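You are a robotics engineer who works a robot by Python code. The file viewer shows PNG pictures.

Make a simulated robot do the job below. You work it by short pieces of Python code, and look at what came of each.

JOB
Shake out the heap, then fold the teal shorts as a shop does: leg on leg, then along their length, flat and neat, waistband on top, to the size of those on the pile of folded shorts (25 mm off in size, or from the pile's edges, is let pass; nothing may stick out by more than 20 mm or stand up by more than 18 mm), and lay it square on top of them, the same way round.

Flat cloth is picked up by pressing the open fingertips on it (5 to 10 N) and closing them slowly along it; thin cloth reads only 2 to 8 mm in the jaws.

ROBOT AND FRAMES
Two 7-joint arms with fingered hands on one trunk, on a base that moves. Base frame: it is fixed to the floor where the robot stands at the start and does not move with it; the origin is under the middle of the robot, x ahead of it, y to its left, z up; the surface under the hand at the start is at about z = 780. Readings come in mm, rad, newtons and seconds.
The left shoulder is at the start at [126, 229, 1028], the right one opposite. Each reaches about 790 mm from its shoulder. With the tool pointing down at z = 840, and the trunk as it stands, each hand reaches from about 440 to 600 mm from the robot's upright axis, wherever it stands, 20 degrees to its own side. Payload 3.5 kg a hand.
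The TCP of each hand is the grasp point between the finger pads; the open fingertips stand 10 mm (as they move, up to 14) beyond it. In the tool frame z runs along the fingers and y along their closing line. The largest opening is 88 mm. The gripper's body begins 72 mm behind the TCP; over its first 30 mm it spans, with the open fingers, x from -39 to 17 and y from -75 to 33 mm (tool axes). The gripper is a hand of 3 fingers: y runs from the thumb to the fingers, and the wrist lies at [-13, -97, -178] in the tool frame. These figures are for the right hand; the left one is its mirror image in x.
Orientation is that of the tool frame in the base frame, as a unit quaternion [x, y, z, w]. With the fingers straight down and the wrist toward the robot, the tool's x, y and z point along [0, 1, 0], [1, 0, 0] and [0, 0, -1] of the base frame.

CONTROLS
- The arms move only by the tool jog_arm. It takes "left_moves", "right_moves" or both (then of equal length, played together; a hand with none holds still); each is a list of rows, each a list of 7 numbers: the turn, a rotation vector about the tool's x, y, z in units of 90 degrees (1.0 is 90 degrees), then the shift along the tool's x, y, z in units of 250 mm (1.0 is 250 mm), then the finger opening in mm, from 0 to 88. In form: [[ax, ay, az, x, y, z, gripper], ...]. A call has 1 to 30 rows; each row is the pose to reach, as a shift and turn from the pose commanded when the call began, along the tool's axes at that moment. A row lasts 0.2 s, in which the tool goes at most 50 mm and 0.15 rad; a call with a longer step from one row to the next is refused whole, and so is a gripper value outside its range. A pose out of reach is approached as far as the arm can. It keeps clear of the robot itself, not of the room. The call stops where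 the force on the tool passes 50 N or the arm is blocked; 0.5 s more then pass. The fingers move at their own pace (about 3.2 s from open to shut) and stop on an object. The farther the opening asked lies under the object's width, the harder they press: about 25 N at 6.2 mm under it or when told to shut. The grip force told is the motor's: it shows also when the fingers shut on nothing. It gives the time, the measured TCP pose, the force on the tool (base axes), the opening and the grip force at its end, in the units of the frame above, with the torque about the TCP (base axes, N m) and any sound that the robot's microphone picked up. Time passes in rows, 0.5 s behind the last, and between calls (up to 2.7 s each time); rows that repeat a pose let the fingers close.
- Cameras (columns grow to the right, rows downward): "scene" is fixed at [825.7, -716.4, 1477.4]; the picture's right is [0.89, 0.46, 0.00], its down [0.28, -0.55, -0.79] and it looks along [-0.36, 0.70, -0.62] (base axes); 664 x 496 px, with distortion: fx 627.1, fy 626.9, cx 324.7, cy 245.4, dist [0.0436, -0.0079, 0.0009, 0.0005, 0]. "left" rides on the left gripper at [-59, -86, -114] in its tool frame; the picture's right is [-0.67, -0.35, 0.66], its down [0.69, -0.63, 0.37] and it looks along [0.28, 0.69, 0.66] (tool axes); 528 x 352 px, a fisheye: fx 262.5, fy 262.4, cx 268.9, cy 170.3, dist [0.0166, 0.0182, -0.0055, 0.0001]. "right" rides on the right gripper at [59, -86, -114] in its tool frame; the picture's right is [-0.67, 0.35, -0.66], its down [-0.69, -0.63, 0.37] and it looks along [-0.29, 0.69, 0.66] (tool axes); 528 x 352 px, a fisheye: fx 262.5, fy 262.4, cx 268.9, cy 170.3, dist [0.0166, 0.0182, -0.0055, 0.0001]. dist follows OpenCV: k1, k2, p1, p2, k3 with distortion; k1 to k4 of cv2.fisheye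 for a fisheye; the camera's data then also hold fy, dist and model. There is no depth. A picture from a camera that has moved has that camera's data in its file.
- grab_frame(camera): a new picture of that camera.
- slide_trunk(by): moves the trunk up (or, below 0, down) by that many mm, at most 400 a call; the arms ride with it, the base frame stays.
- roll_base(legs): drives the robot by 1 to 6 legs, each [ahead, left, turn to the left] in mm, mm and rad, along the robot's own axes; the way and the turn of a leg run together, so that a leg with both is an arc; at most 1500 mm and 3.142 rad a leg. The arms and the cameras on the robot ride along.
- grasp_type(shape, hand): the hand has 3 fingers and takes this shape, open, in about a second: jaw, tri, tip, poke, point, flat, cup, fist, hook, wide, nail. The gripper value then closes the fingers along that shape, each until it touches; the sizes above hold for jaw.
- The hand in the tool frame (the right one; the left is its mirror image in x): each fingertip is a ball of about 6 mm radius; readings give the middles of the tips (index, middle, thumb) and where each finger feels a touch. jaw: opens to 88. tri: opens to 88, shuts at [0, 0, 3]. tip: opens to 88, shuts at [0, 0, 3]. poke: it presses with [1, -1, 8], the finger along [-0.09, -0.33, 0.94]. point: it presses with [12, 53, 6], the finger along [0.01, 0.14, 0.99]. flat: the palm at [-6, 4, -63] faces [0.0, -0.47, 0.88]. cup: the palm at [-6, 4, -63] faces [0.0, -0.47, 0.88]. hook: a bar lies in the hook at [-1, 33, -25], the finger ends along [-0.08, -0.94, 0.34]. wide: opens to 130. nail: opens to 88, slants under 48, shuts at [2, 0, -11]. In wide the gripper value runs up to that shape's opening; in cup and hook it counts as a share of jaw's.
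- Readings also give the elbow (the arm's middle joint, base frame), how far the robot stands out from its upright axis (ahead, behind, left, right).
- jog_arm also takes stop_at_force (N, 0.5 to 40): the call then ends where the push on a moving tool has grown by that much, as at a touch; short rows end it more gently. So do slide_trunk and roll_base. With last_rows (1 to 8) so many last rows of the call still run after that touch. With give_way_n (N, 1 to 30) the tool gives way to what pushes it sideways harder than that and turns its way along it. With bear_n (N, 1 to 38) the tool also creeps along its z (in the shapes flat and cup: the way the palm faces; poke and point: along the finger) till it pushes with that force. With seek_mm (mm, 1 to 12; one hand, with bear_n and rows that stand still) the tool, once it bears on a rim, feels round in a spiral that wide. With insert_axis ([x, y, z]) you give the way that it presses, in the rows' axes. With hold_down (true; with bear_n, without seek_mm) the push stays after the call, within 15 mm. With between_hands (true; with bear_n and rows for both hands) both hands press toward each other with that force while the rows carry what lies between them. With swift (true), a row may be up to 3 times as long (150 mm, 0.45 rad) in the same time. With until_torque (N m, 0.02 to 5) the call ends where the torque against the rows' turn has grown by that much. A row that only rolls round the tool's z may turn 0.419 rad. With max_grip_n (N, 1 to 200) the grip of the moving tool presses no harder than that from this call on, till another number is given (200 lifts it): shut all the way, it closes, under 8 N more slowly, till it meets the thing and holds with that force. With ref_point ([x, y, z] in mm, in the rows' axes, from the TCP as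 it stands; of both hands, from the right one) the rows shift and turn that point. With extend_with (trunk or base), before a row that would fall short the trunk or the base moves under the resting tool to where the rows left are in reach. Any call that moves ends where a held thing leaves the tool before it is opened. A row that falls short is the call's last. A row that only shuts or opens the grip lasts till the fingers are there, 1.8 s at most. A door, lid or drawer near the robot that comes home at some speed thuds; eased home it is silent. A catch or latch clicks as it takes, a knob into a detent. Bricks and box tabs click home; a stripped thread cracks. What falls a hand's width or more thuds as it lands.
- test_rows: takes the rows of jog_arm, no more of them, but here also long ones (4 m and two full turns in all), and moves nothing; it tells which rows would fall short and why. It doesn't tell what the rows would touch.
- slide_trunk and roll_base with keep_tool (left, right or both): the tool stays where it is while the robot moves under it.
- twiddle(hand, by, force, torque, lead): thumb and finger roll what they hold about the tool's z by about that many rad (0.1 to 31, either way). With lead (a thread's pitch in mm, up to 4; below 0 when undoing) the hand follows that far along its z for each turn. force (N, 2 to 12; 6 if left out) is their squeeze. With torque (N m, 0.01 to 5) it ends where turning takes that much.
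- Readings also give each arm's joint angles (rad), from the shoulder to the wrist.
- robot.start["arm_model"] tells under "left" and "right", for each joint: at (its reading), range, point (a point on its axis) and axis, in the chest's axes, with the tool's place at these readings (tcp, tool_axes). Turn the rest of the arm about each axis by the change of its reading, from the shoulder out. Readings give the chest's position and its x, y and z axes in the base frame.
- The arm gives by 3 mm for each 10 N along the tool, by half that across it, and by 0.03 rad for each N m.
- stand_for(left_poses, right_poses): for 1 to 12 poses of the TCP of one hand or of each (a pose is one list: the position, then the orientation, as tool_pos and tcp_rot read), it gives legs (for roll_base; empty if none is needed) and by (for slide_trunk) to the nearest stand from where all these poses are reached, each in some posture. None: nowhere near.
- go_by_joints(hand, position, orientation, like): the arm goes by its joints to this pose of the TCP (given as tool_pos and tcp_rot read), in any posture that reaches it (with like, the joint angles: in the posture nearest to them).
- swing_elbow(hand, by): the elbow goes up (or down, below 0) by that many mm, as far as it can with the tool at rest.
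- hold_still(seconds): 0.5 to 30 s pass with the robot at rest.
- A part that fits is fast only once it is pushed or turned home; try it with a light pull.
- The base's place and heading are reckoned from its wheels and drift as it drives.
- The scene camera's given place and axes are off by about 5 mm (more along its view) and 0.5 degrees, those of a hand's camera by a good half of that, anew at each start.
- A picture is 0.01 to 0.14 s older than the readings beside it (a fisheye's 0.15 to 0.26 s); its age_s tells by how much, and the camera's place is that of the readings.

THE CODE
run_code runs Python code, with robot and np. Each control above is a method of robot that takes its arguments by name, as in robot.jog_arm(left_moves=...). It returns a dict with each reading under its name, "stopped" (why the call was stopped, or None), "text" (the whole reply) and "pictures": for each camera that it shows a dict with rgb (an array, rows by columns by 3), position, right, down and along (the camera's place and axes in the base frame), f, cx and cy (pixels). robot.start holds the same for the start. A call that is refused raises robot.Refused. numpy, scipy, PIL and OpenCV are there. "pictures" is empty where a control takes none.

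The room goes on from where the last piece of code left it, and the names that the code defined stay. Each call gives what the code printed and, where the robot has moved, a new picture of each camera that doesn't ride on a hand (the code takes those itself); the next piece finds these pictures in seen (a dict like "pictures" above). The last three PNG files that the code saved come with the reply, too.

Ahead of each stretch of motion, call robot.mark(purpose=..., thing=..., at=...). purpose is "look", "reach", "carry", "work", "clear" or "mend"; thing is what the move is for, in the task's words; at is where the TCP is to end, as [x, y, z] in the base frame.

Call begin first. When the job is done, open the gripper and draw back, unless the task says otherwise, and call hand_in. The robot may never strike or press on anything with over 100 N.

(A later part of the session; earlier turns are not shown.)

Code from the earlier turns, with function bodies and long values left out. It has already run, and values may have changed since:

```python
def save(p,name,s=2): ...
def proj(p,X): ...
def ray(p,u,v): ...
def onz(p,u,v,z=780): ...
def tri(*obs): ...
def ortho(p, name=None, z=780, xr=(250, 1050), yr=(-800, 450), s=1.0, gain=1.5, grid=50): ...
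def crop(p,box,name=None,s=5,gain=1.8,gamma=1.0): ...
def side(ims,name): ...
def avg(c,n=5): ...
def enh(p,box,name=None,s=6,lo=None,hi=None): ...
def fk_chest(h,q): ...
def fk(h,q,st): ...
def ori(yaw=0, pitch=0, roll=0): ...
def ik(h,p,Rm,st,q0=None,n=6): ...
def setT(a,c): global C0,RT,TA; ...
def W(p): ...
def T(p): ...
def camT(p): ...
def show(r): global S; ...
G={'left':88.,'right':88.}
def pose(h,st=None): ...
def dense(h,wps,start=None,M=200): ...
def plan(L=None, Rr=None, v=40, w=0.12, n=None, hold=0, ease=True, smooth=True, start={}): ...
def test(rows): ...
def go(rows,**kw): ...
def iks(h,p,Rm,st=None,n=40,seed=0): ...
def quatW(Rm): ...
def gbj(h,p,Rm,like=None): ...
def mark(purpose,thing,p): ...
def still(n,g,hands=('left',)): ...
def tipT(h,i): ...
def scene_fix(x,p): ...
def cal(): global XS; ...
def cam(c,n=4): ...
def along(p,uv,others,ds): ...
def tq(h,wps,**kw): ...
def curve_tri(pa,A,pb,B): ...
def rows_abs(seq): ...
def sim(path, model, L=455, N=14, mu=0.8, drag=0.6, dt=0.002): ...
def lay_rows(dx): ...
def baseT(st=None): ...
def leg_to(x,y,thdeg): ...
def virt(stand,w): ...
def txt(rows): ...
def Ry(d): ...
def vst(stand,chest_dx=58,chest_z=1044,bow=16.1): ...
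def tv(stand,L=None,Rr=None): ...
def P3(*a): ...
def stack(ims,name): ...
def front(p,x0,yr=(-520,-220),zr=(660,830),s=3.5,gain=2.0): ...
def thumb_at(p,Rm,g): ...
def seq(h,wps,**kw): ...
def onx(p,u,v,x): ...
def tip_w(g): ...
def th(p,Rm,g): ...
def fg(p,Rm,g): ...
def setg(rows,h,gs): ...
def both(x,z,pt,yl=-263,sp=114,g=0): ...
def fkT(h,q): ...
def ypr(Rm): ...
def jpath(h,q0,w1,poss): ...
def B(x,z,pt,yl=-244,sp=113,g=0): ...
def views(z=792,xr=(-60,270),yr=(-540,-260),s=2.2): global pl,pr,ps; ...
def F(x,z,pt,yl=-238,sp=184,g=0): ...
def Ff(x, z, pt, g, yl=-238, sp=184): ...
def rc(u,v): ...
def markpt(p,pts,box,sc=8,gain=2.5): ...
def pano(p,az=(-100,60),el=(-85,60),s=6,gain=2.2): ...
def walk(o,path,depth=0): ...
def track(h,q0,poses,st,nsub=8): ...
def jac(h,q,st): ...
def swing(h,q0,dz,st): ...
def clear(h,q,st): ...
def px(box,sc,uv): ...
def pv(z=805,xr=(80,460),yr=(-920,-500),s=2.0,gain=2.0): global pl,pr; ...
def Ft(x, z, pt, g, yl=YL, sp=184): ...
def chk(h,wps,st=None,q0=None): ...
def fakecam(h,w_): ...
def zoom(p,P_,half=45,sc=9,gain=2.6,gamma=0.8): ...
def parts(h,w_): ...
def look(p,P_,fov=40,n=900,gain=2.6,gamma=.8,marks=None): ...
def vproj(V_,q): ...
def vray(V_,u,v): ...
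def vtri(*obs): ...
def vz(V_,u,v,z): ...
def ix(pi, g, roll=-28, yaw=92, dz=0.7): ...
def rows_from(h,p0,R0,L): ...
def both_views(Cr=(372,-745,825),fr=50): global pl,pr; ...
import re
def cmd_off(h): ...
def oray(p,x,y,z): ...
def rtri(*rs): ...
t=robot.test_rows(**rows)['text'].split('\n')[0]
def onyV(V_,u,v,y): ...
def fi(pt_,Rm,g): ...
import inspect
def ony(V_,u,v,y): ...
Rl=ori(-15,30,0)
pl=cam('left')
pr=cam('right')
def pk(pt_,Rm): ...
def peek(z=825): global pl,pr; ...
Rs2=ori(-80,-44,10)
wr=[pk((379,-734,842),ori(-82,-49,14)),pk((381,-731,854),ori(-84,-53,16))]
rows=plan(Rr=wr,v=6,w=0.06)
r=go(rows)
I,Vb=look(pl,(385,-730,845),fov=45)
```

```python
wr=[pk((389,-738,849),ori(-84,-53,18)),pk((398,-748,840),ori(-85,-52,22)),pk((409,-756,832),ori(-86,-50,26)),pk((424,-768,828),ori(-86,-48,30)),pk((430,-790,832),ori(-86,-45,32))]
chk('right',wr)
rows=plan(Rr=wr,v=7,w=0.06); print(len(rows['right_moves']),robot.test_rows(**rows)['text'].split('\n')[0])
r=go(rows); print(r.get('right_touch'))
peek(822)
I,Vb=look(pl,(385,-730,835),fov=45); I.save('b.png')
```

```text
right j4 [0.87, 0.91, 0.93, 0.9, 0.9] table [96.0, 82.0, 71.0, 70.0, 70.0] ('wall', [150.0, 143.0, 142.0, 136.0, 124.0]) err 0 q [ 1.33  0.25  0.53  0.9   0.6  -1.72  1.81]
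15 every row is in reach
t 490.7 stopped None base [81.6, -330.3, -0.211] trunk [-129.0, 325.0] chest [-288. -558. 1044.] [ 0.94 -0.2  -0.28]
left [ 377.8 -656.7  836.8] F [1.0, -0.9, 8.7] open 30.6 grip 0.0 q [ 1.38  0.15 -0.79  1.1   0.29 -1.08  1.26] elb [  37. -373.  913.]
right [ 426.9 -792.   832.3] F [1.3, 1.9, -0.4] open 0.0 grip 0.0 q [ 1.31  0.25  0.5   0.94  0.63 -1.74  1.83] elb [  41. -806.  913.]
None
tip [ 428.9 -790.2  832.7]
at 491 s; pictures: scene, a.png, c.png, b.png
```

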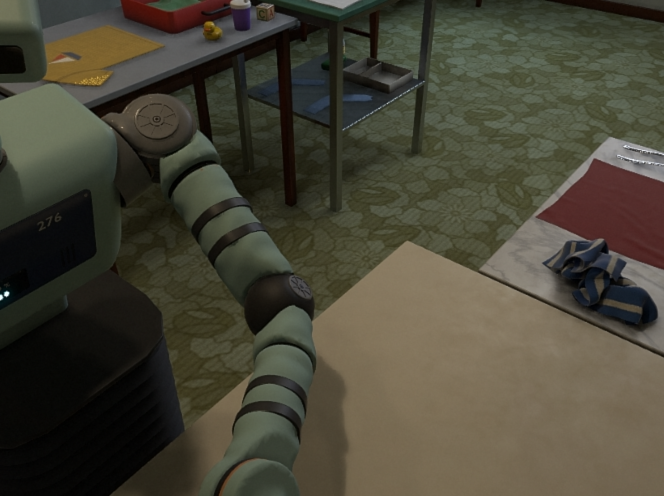

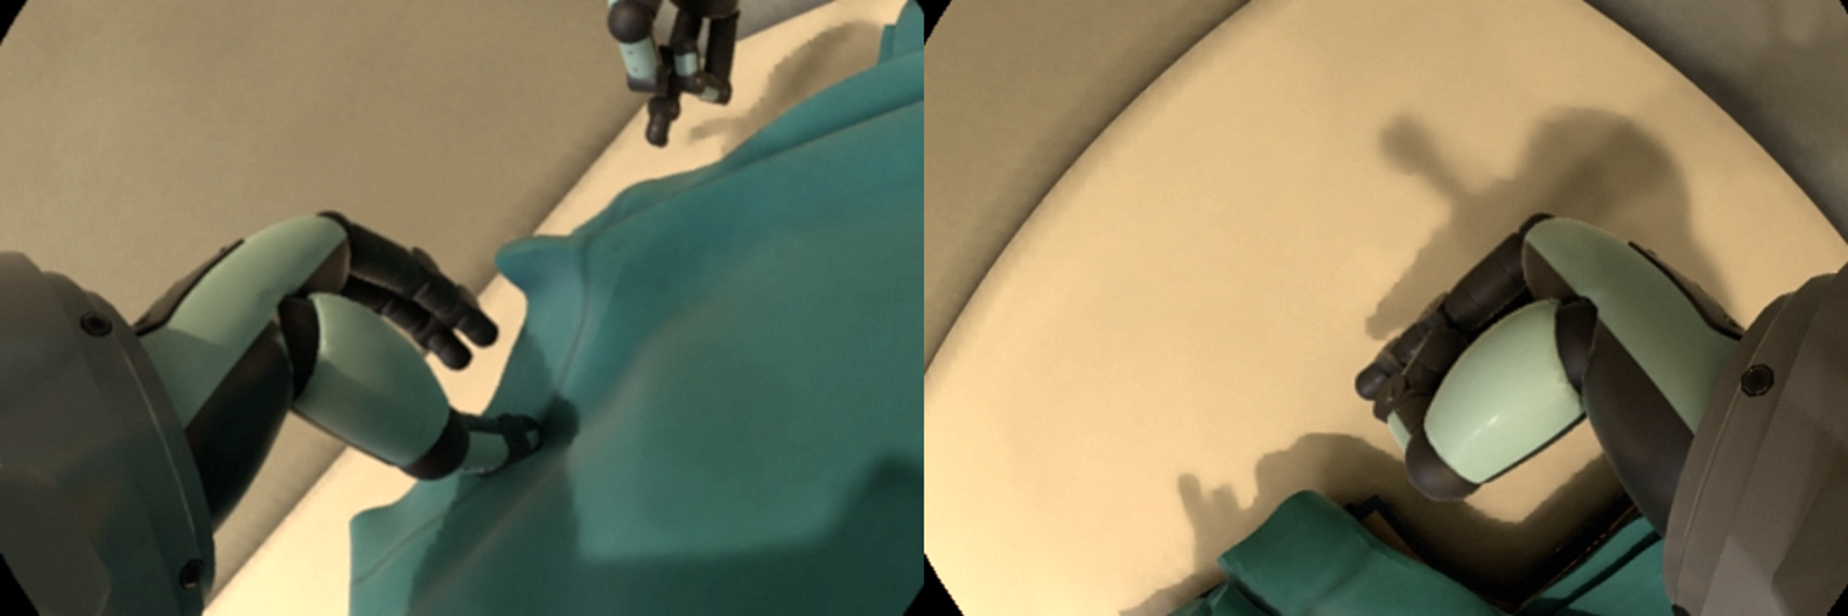

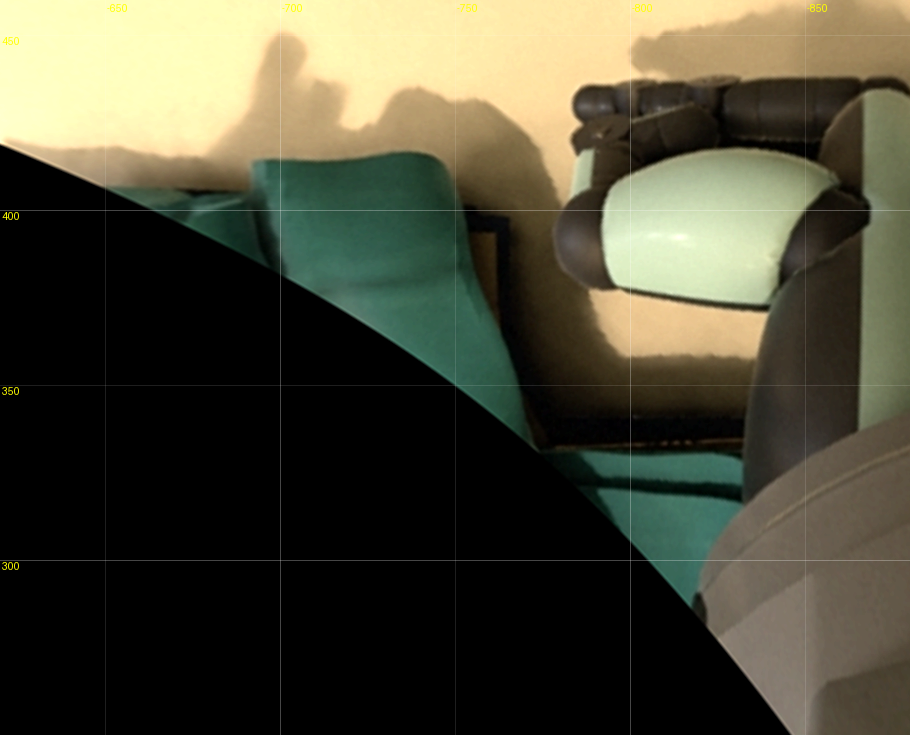

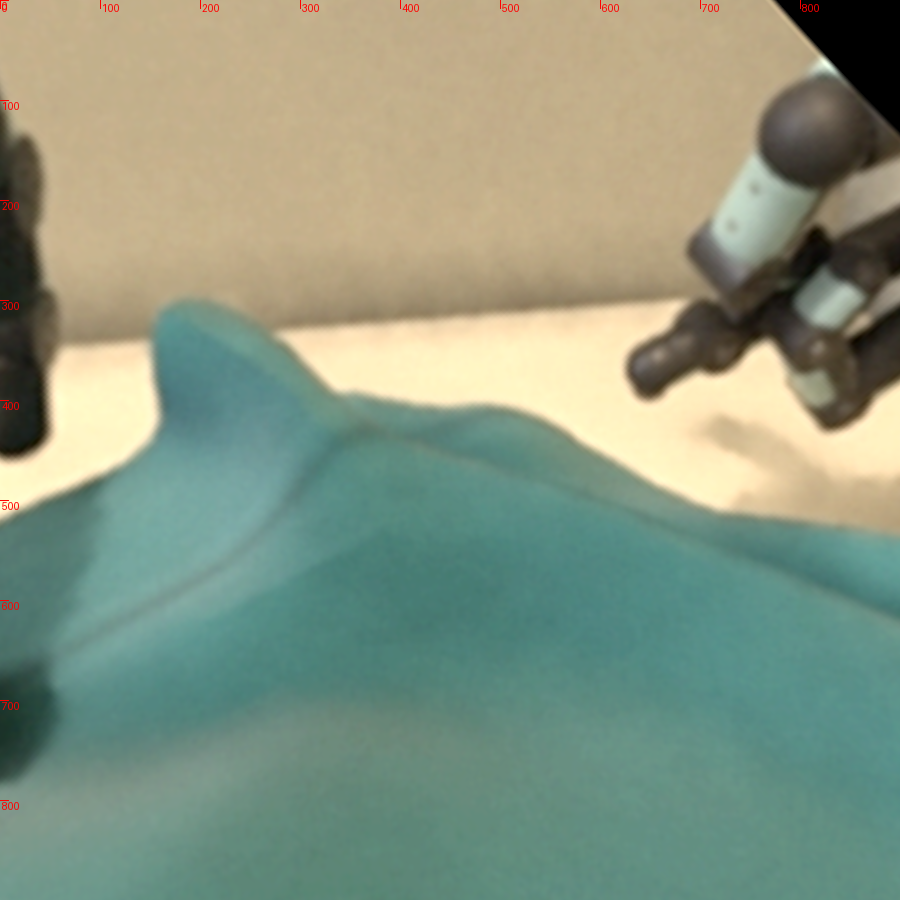

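```python
Rq=ori(-86,-25,22)
wr=[pk((415,-775,855),ori(-86,-38,28)),pk((390,-742,858),ori(-86,-28,23)),pk((383,-733,848),Rq)]
chk('right',wr); print(parts('right',wr[-1]))
rows=plan(Rr=wr,v=15,w=0.1); print(len(rows['right_moves']),robot.test_rows(**rows)['text'].split('\n')[0])
mark('mend','slack end of the teal shorts waistband',wr[-1][0])
r=go(rows); print(r.get('right_touch'))
peek(830)
I,Vb=look(pl,(385,-715,835),fov=45); I.save('b.png')
```

```text
right j4 [1.02, 1.12, 1.14] table [72.0, 66.0, 60.0] ('wall', [163.0, 170.0, 170.0]) err 0 q [ 1.34  0.03  0.37  1.14  0.35 -2.14  2.23]
{'cam': [380.0, -704.0, 1001.0], 'wrist': [291.0, -727.0, 1032.0], 'thumb': [379.0, -727.0, 849.0], 'fing': [380.0, -738.0, 843.0]}
8 every row is in reach
t 492.7 stopped None base [81.6, -330.3, -0.211] trunk [-129.0, 325.0] chest [-288. -557. 1044.] [ 0.94 -0.2  -0.28]
left [ 378.  -656.3  836.5] F [2.0, -1.1, 7.4] open 31.7 grip 0.1 q [ 1.38  0.15 -0.79  1.1   0.29 -1.08  1.26] elb [  37. -373.  913.]
right [ 379.4 -732.1  849.7] F [2.6, 1.2, 0.6] open 0.0 grip 0.1 q [ 1.34  0.01  0.39  1.16  0.34 -2.16  2.23] elb [  31. -733.  905.]
None
tip [ 381.6 -730.7  849.3]
at 493 s; pictures: scene, a.png, c.png, b.png
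```

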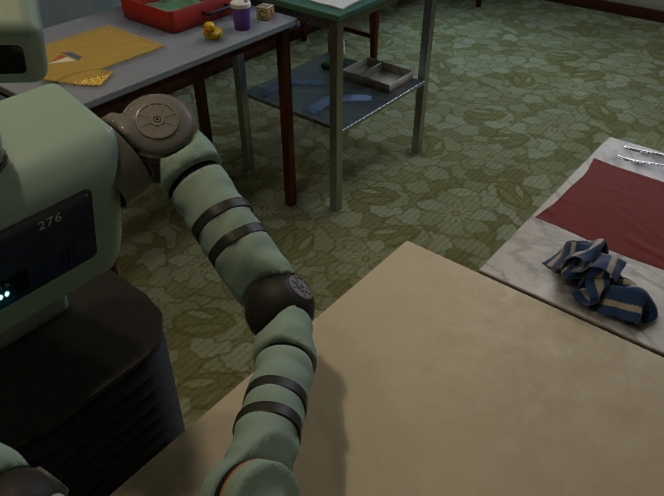

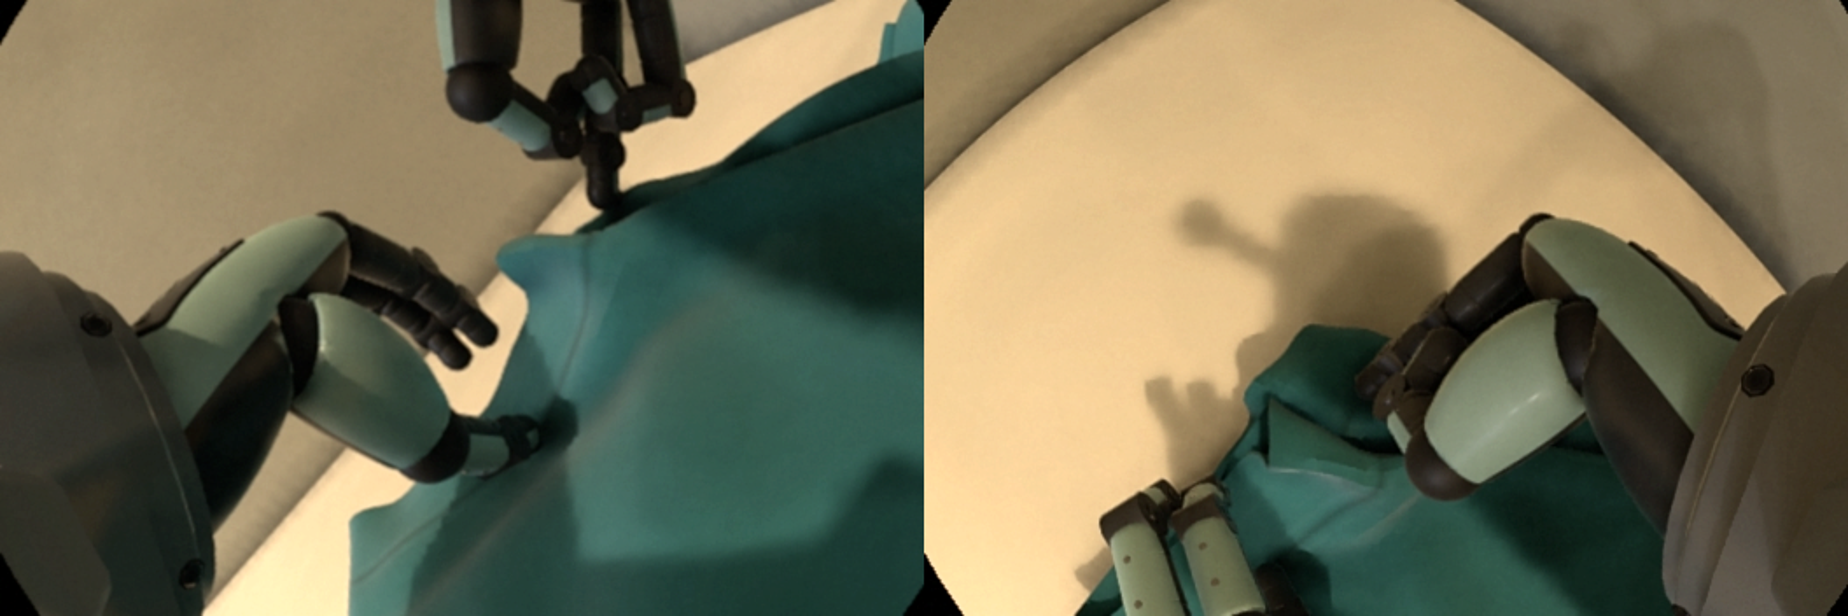

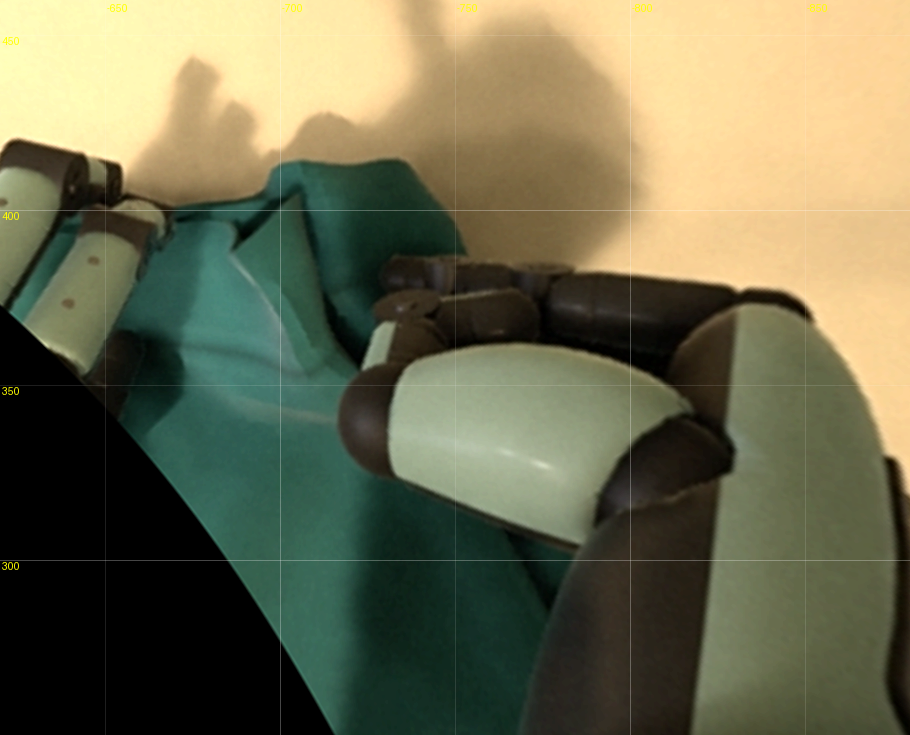

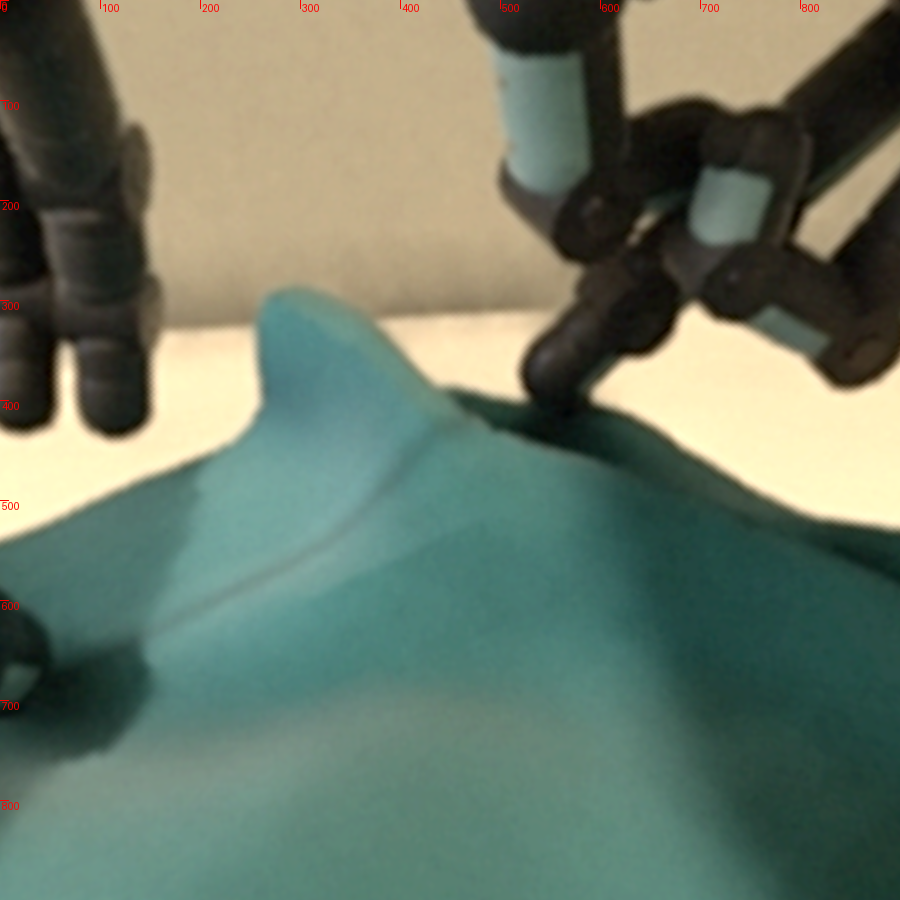

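```python
wr=[pk((381,-729,835),Rq),pk((380,-729,822),Rq),pk((380,-731,819.3),Rq),pk((380,-740,819.3),Rq),pk((379,-748,819.3),Rq)]
rows=plan(Rr=wr,v=5,w=0.1,hold=1); print(len(rows['right_moves']),robot.test_rows(**rows)['text'].split('\n')[0])
mark('mend','slack end of the teal shorts waistband',wr[-1][0])
r=go(rows); print(r.get('right_touch'))
peek(822)
I,Vb=look(pl,(385,-715,835),fov=45); I.save('b.png')
```

```text
13 every row is in reach
t 495.5 stopped None base [81.6, -330.3, -0.211] trunk [-129.0, 325.0] chest [-288. -557. 1044.] [ 0.94 -0.2  -0.28]
left [ 377.7 -656.3  836.7] F [1.2, -1.8, 7.8] open 30.6 grip 0.0 q [ 1.38  0.15 -0.79  1.1   0.29 -1.08  1.26] elb [  37. -373.  913.]
right [ 374.6 -748.9  821.4] F [2.9, 4.1, 3.0] open 0.0 grip 0.0 q [ 1.27  0.03  0.38  1.18  0.34 -2.11  2.18] elb [  23. -743.  887.]
None
tip [ 376.8 -747.5  820.9]
at 496 s; pictures: scene, a.png, c.png, b.png
```

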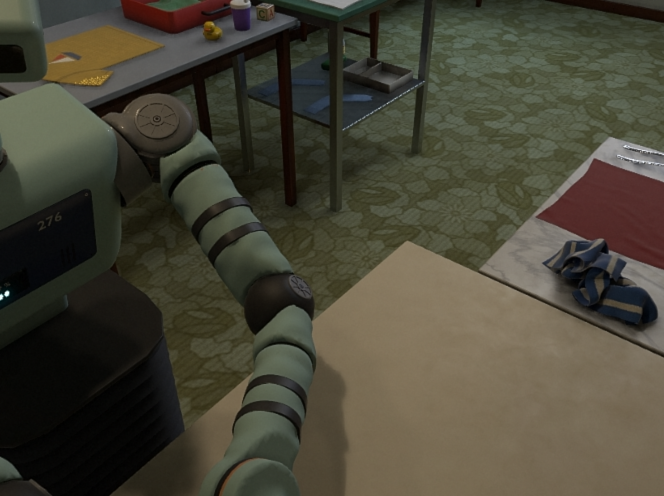

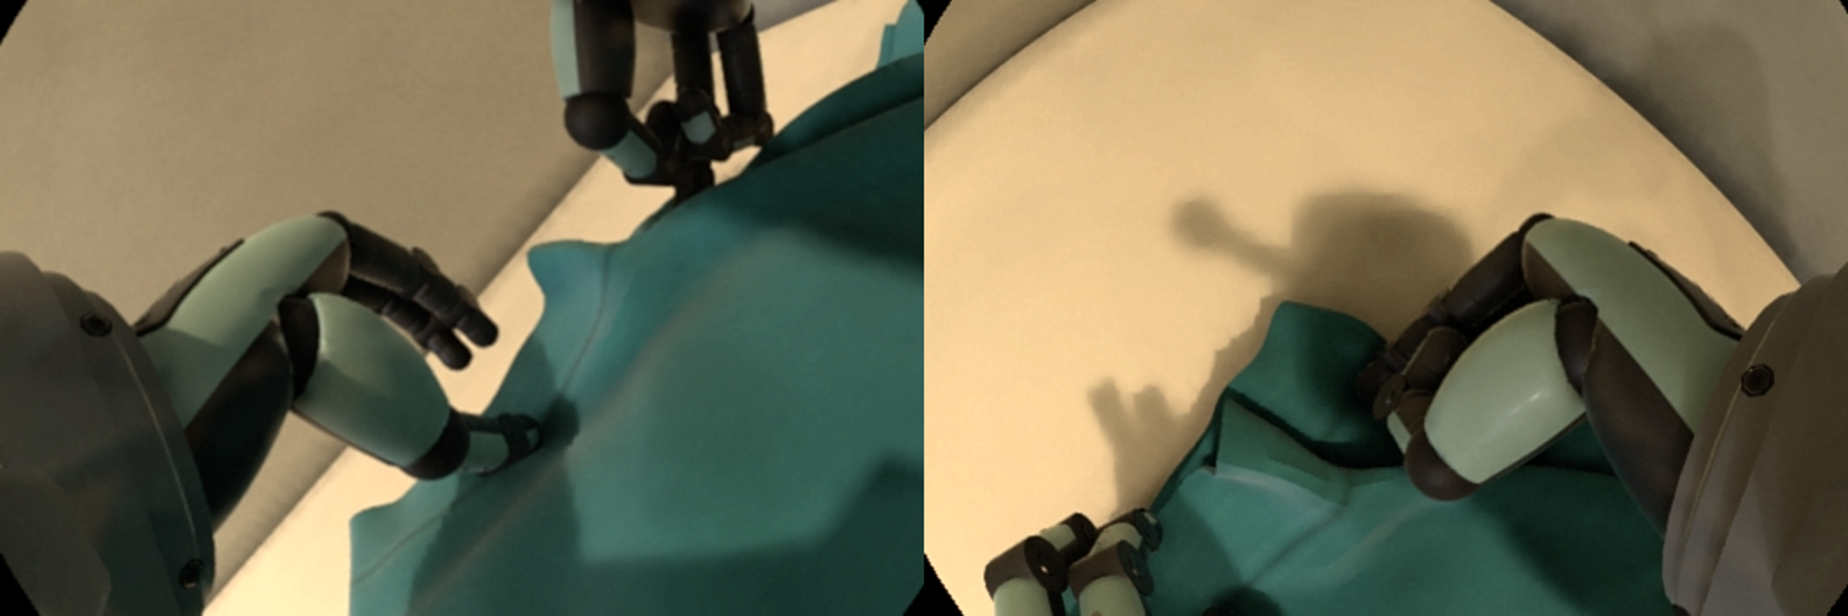

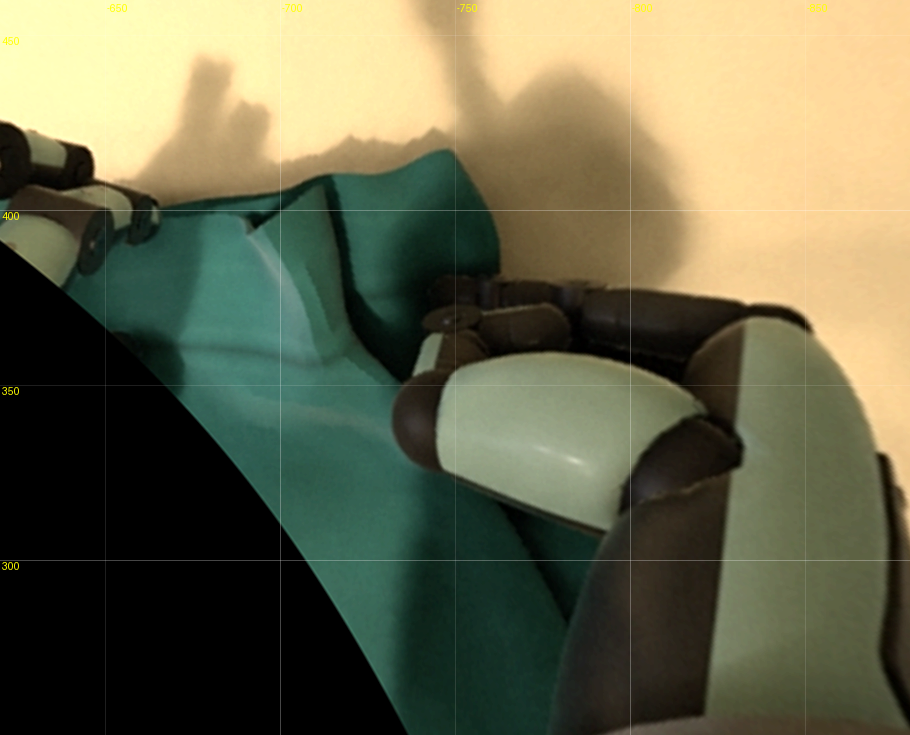

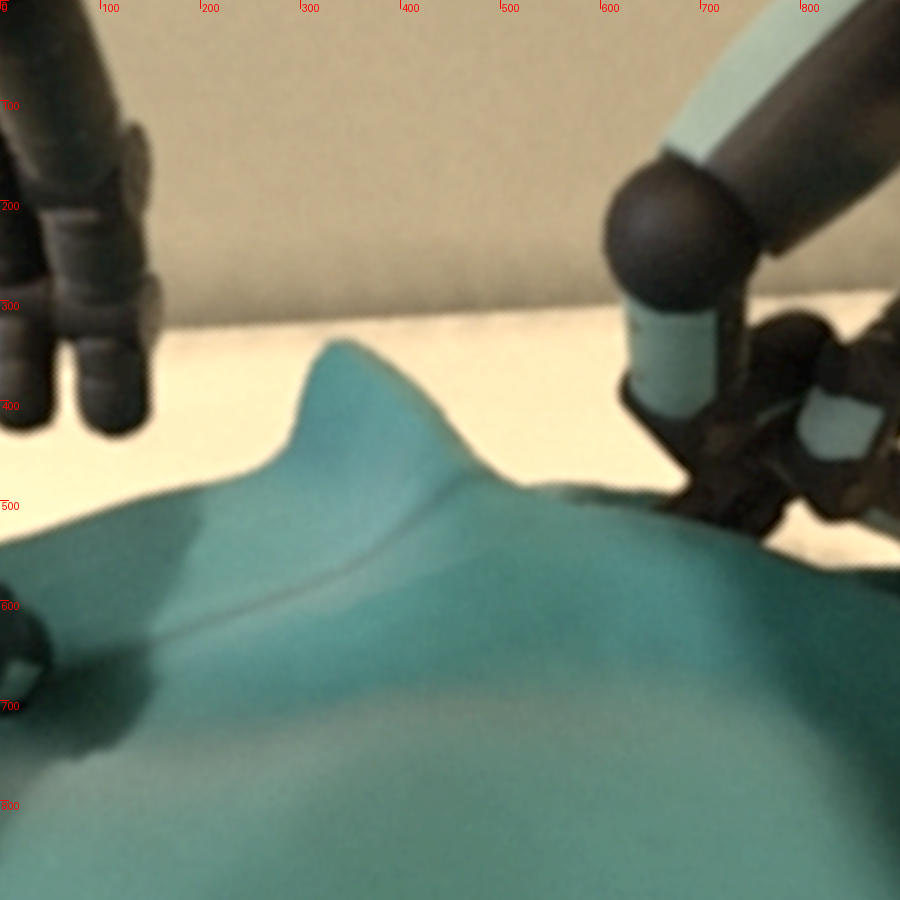

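```python
Rl2=ori(-30,30,0); Rb=ori(15,2,8)
wl=[th((362,-651,842),Rl,30),th((362,-630,846),ori(-22,30,0),30),th((364,-608,838),Rl2,30),th((364,-606,822),Rl2,30)]
wr=[pk((377,-749,860),Rq),((372,-745,885),ori(-50,-12,16),0),((370,-722,885),ori(-15,-3,10),0),((370,-700,880),Rb,0)]
chk('left',wl); chk('right',wr); print(parts('left',wl[-1])); print(parts('right',((370,-671,824),Rb,16)))
print([parts('right',w_)['cam'] for w_ in wr])
rows=plan(L=wl,Rr=wr,v=20,w=0.13); print(len(rows['right_moves']),robot.test_rows(**rows)['text'].split('\n')[0])
chk('right',wr+[((370,-671,824),Rb,16),((370,-735,824),Rb,16)])
print(cmd_off('left'),cmd_off('right'))
```

```text
left j4 [1.09, 1.19, 1.22, 1.21] table [75.0, 75.0, 80.0, 72.0]  err 0 q [ 1.35  0.38 -0.85  1.21  0.59 -0.77  0.88]
right j4 [1.19, 1.19, 1.26, 1.23] table [60.0, 69.0, 59.0, 57.0] ('wall', [170.0, 170.0, 170.0, 160.0]) err 0 q [ 1.27  0.28  0.09  1.23  0.98 -1.85  0.62]
{'cam': [235.0, -600.0, 891.0], 'wrist': [235.0, -517.0, 941.0], 'thumb': [364.0, -606.0, 822.0], 'fing': [396.0, -622.0, 843.0]}
{'cam': [272.0, -653.0, 942.0], 'wrist': [280.0, -734.0, 995.0], 'thumb': [356.0, -674.0, 821.0], 'fing': [384.0, -669.0, 821.0]}
[[374.0, -720.0, 1013.0], [349.0, -685.0, 1026.0], [303.0, -665.0, 1012.0], [272.0, -682.0, 998.0]]
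18 every row is in reach
right j4 [1.19, 1.19, 1.26, 1.23, 1.2, 1.22] table [60.0, 69.0, 59.0, 57.0, 34.0, 31.0] ('wall', [170.0, 170.0, 170.0, 160.0, 169.0, 138.0]) err 0 q [ 1.16  0.32  0.09  1.22  0.97 -1.71  0.49]
[ 0.41154669  0.29752884 -3.70337375] [ 0.60476533  0.14819059 -0.93539252]
at 496 s; pictures: scene
```

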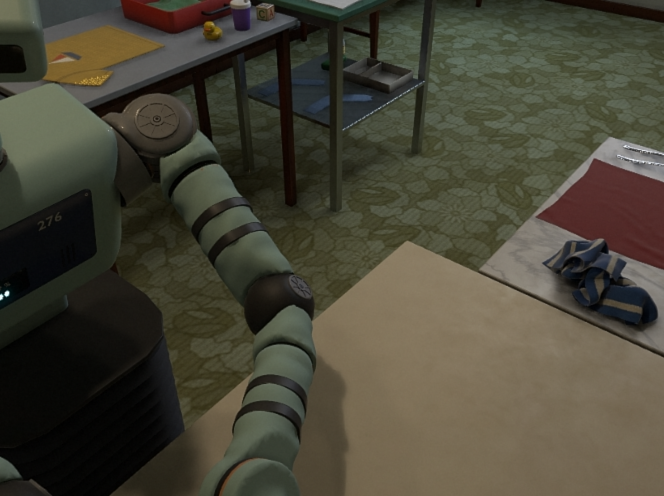

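```python
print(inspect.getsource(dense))
def st_(h):
    p,Rm=pose(h); return (p+cmd_off(h),Rm,G[h])
rows=plan(L=wl,Rr=wr,v=20,w=0.13,start={'left':st_('left'),'right':st_('right')})
t=robot.test_rows(**rows)['text']; print(t.split('\n')[0]); print([T(q).round() for q in eval(re.search(r'(\[\[.*\]\])',t).group(1))])
assert 'short' not in t
mark('mend','curled corner of the teal shorts waistband',wr[-1][0])
r=go(rows)
r=robot.grasp_type(shape='jaw',hand='right'); show(r); G['right']=88
peek(830)
I,Vb=look(pr,(385,-715,835),fov=45); I.save('b.png')
```

```text
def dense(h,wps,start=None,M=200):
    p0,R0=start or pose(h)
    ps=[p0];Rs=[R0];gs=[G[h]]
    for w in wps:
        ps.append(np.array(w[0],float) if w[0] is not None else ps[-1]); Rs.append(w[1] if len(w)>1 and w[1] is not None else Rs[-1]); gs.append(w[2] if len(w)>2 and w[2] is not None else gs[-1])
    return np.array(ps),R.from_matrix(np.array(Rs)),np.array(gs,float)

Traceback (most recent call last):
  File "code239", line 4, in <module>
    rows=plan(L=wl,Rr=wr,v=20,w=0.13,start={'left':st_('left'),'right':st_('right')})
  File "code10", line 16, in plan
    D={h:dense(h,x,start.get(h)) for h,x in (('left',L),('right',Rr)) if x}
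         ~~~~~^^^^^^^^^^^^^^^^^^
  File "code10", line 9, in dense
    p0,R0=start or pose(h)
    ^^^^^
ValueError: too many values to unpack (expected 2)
at 496 s; pictures: scene
```

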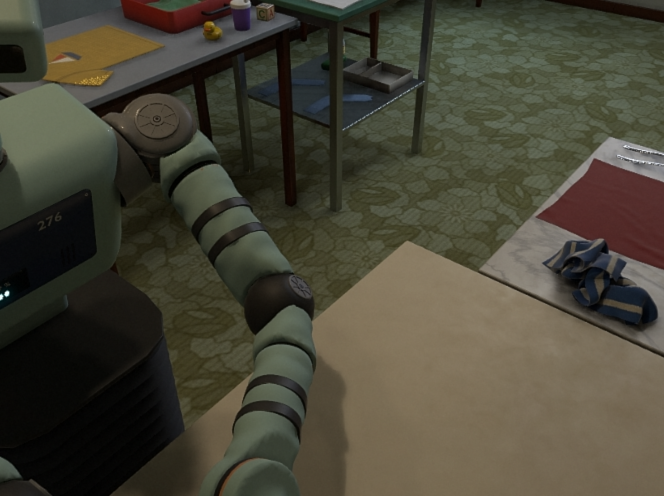

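```python
def st_(h):
    p,Rm=pose(h); return (p+cmd_off(h),Rm)
rows=plan(L=wl,Rr=wr,v=20,w=0.13,start={'left':st_('left'),'right':st_('right')})
t=robot.test_rows(**rows)['text']; print(t.split('\n')[0]); print([T(q).round() for q in eval(re.search(r'(\[\[.*\]\])',t).group(1))])
assert 'short' not in t
mark('mend','curled corner of the teal shorts waistband',wr[-1][0])
r=go(rows)
r=robot.grasp_type(shape='jaw',hand='right'); show(r); G['right']=88
peek(830)
I,Vb=look(pr,(385,-715,835),fov=45); I.save('b.png')
```

```text
every row is in reach
[array([ 393., -629.,  844.]), array([ 401., -617.,  844.]), array([ 364., -606.,  823.])]
t 499.7 stopped None base [81.6, -330.3, -0.211] trunk [-129.0, 325.0] chest [-288. -557. 1044.] [ 0.94 -0.2  -0.28]
left [ 378.1 -614.3  836.9] F [-0.3, -0.4, 4.2] open 31.7 grip 0.1 q [ 1.35  0.39 -0.85  1.24  0.59 -0.8   0.9 ] elb [  44. -300.  919.]
right [ 370.2 -700.1  879.3] F [4.6, 0.1, 3.7] open 0.0 grip 0.1 q [ 1.27  0.3   0.06  1.26  1.01 -1.86  0.66] elb [  36. -812.  903.]
t 500.6 stopped None base [81.6, -330.3, -0.211] trunk [-129.0, 325.0] chest [-288. -557. 1044.] [ 0.94 -0.2  -0.28]
left [ 378.1 -614.5  837.3] F [-1.4, -1.6, 5.6] open 30.2 grip 0.0 q [ 1.35  0.39 -0.85  1.24  0.59 -0.8   0.9 ] elb [  44. -300.  920.]
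right [ 369.8 -700.3  879.6] F [5.4, -0.3, 3.5] open 79.6 grip 0.1 q [ 1.26  0.3   0.06  1.26  1.01 -1.86  0.66] elb [  36. -812.  903.]
tip [ 414.4 -683.3  879.4]
at 501 s; pictures: scene, a.png, c.png, b.png
```

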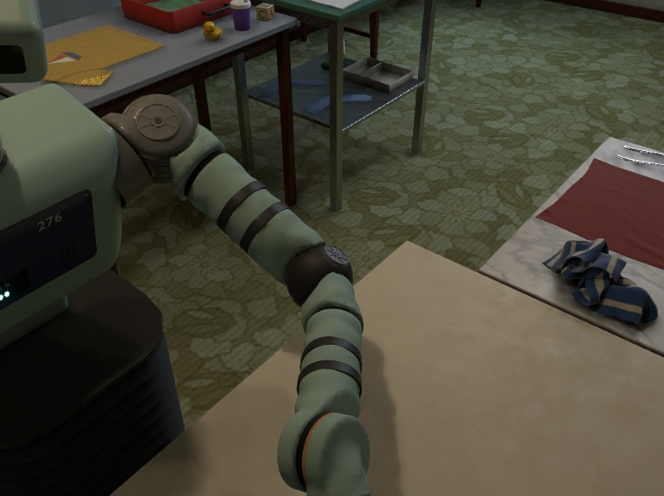

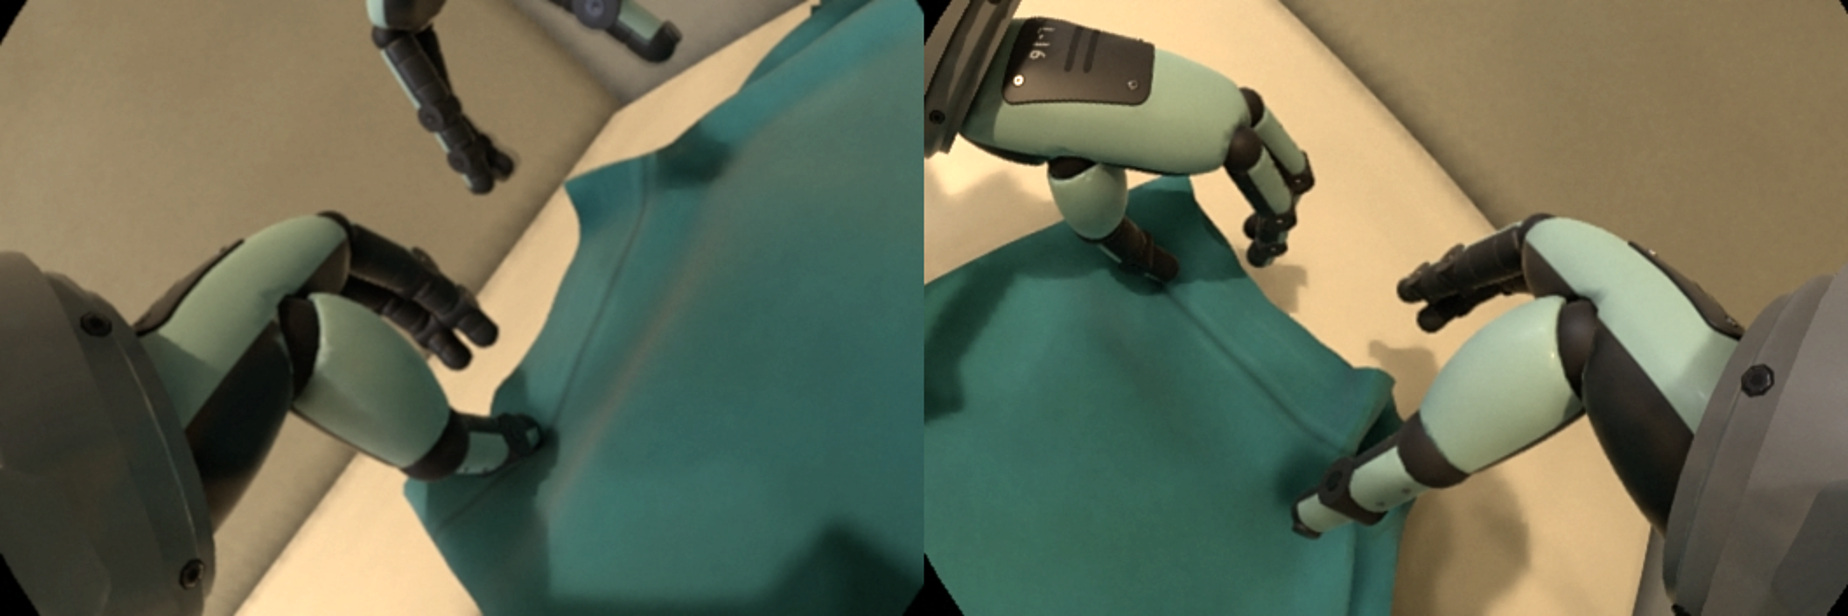

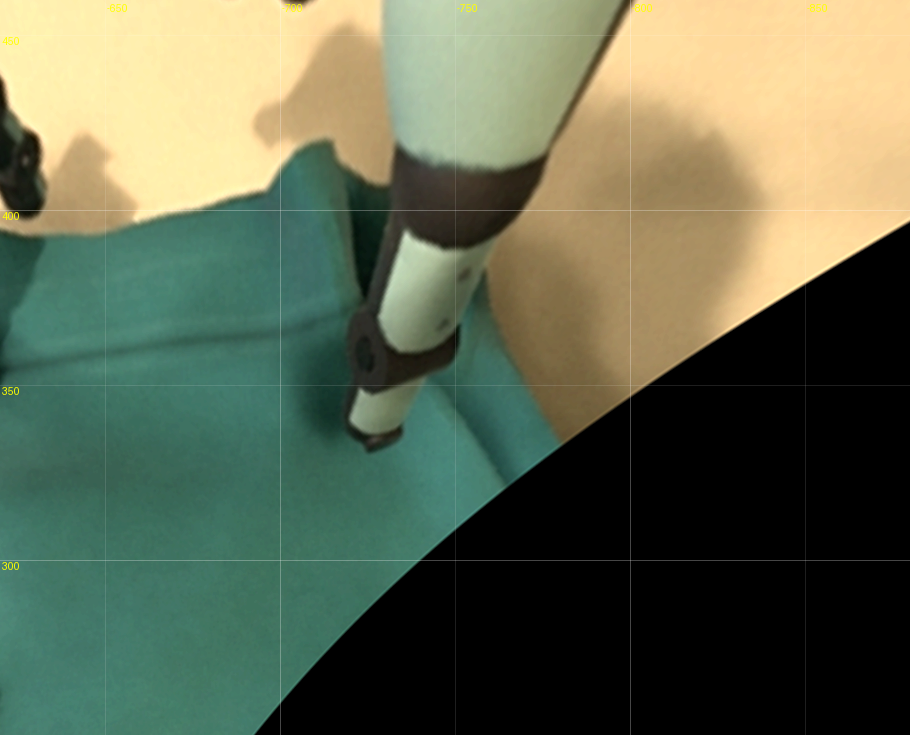

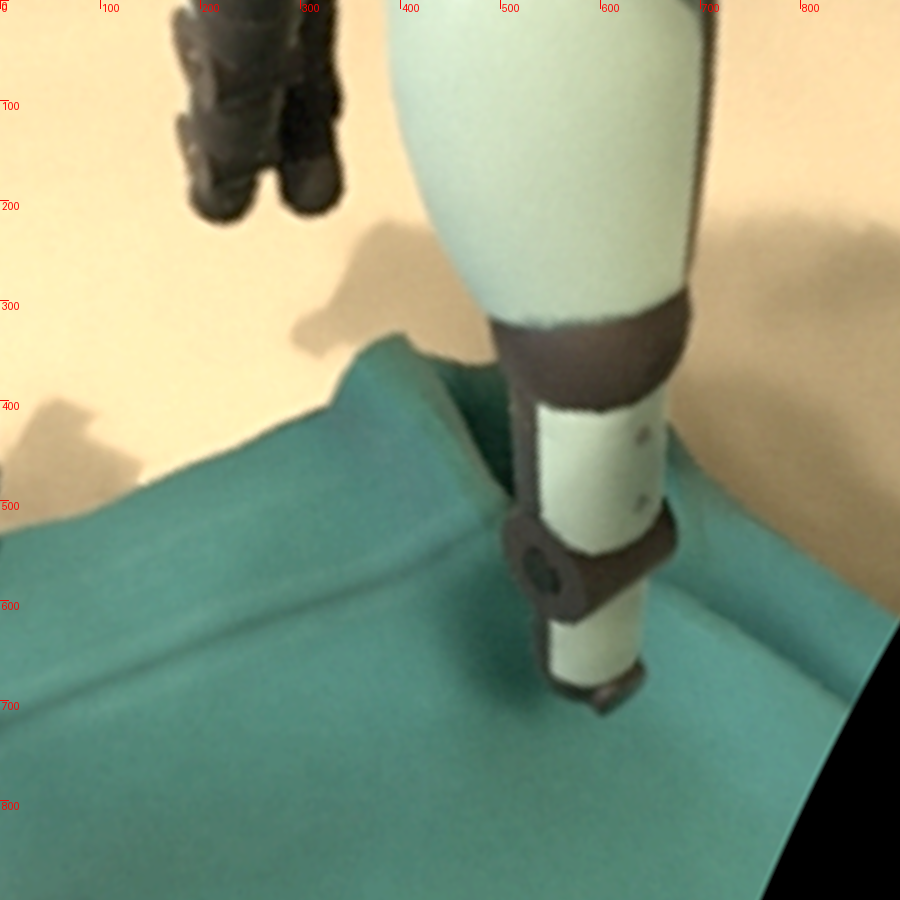

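```python
Lw=[]
p0,R0=st_('right'); pl0,Rl0=st_('left')
a=np.array([369,-672,862.]); b=np.array([369,-672,836.])
for k in range(1,9): u=k/8; u=u*u*(3-2*u); Lw.append((p0+(a-p0)*u,Rb,16))
for k in range(1,7): Lw.append((a+(b-a)*k/6,Rb,16))
for y,z in ((-674,831),(-679,827.5),(-686,826.5),(-693,826.3),(-700,826.2),(-706,826.2),(-712,826.2),(-718,826.2),(-724,826.2),(-729,826.2),(-733,826.2),(-733,826.2),(-733,826.2)):
    Lw.append((np.array([369,y,z]),Rb,16))
Ll=[(pl0+np.array([0,0,-1.5*min(1,(k+1)/4)]),Rl0,30) for k in range(len(Lw))]
rows={**rows_from('right',p0,R0,Lw),**rows_from('left',pl0,Rl0,Ll)}
t=robot.test_rows(**rows)['text']; print(len(Lw),t.split('\n')[0]); assert 'short' not in t
mark('mend','curled corner of the teal shorts waistband',Lw[-1][0])
r=go(rows); print(r.get('right_touch'))
peek(825)
I,Vb=look(pl,(385,-715,830),fov=45); I.save('b.png')
```

```text
27 every row is in reach
t 506.6 stopped None base [81.6, -330.4, -0.211] trunk [-129.0, 325.0] chest [-288. -557. 1044.] [ 0.94 -0.2  -0.28]
left [ 378.1 -615.1  837.4] F [0.0, -3.8, 7.5] open 31.0 grip 0.0 q [ 1.35  0.39 -0.85  1.24  0.59 -0.79  0.9 ] elb [  44. -301.  920.]
right [ 366.4 -733.6  826.9] F [5.9, 1.0, 7.1] open 17.6 grip 0.0 q [ 1.14  0.34  0.06  1.27  1.   -1.73  0.54] elb [  17. -835.  875.]
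None
tip [ 379.4 -724.9  825.5]
at 507 s; pictures: scene, a.png, c.png, b.png
```

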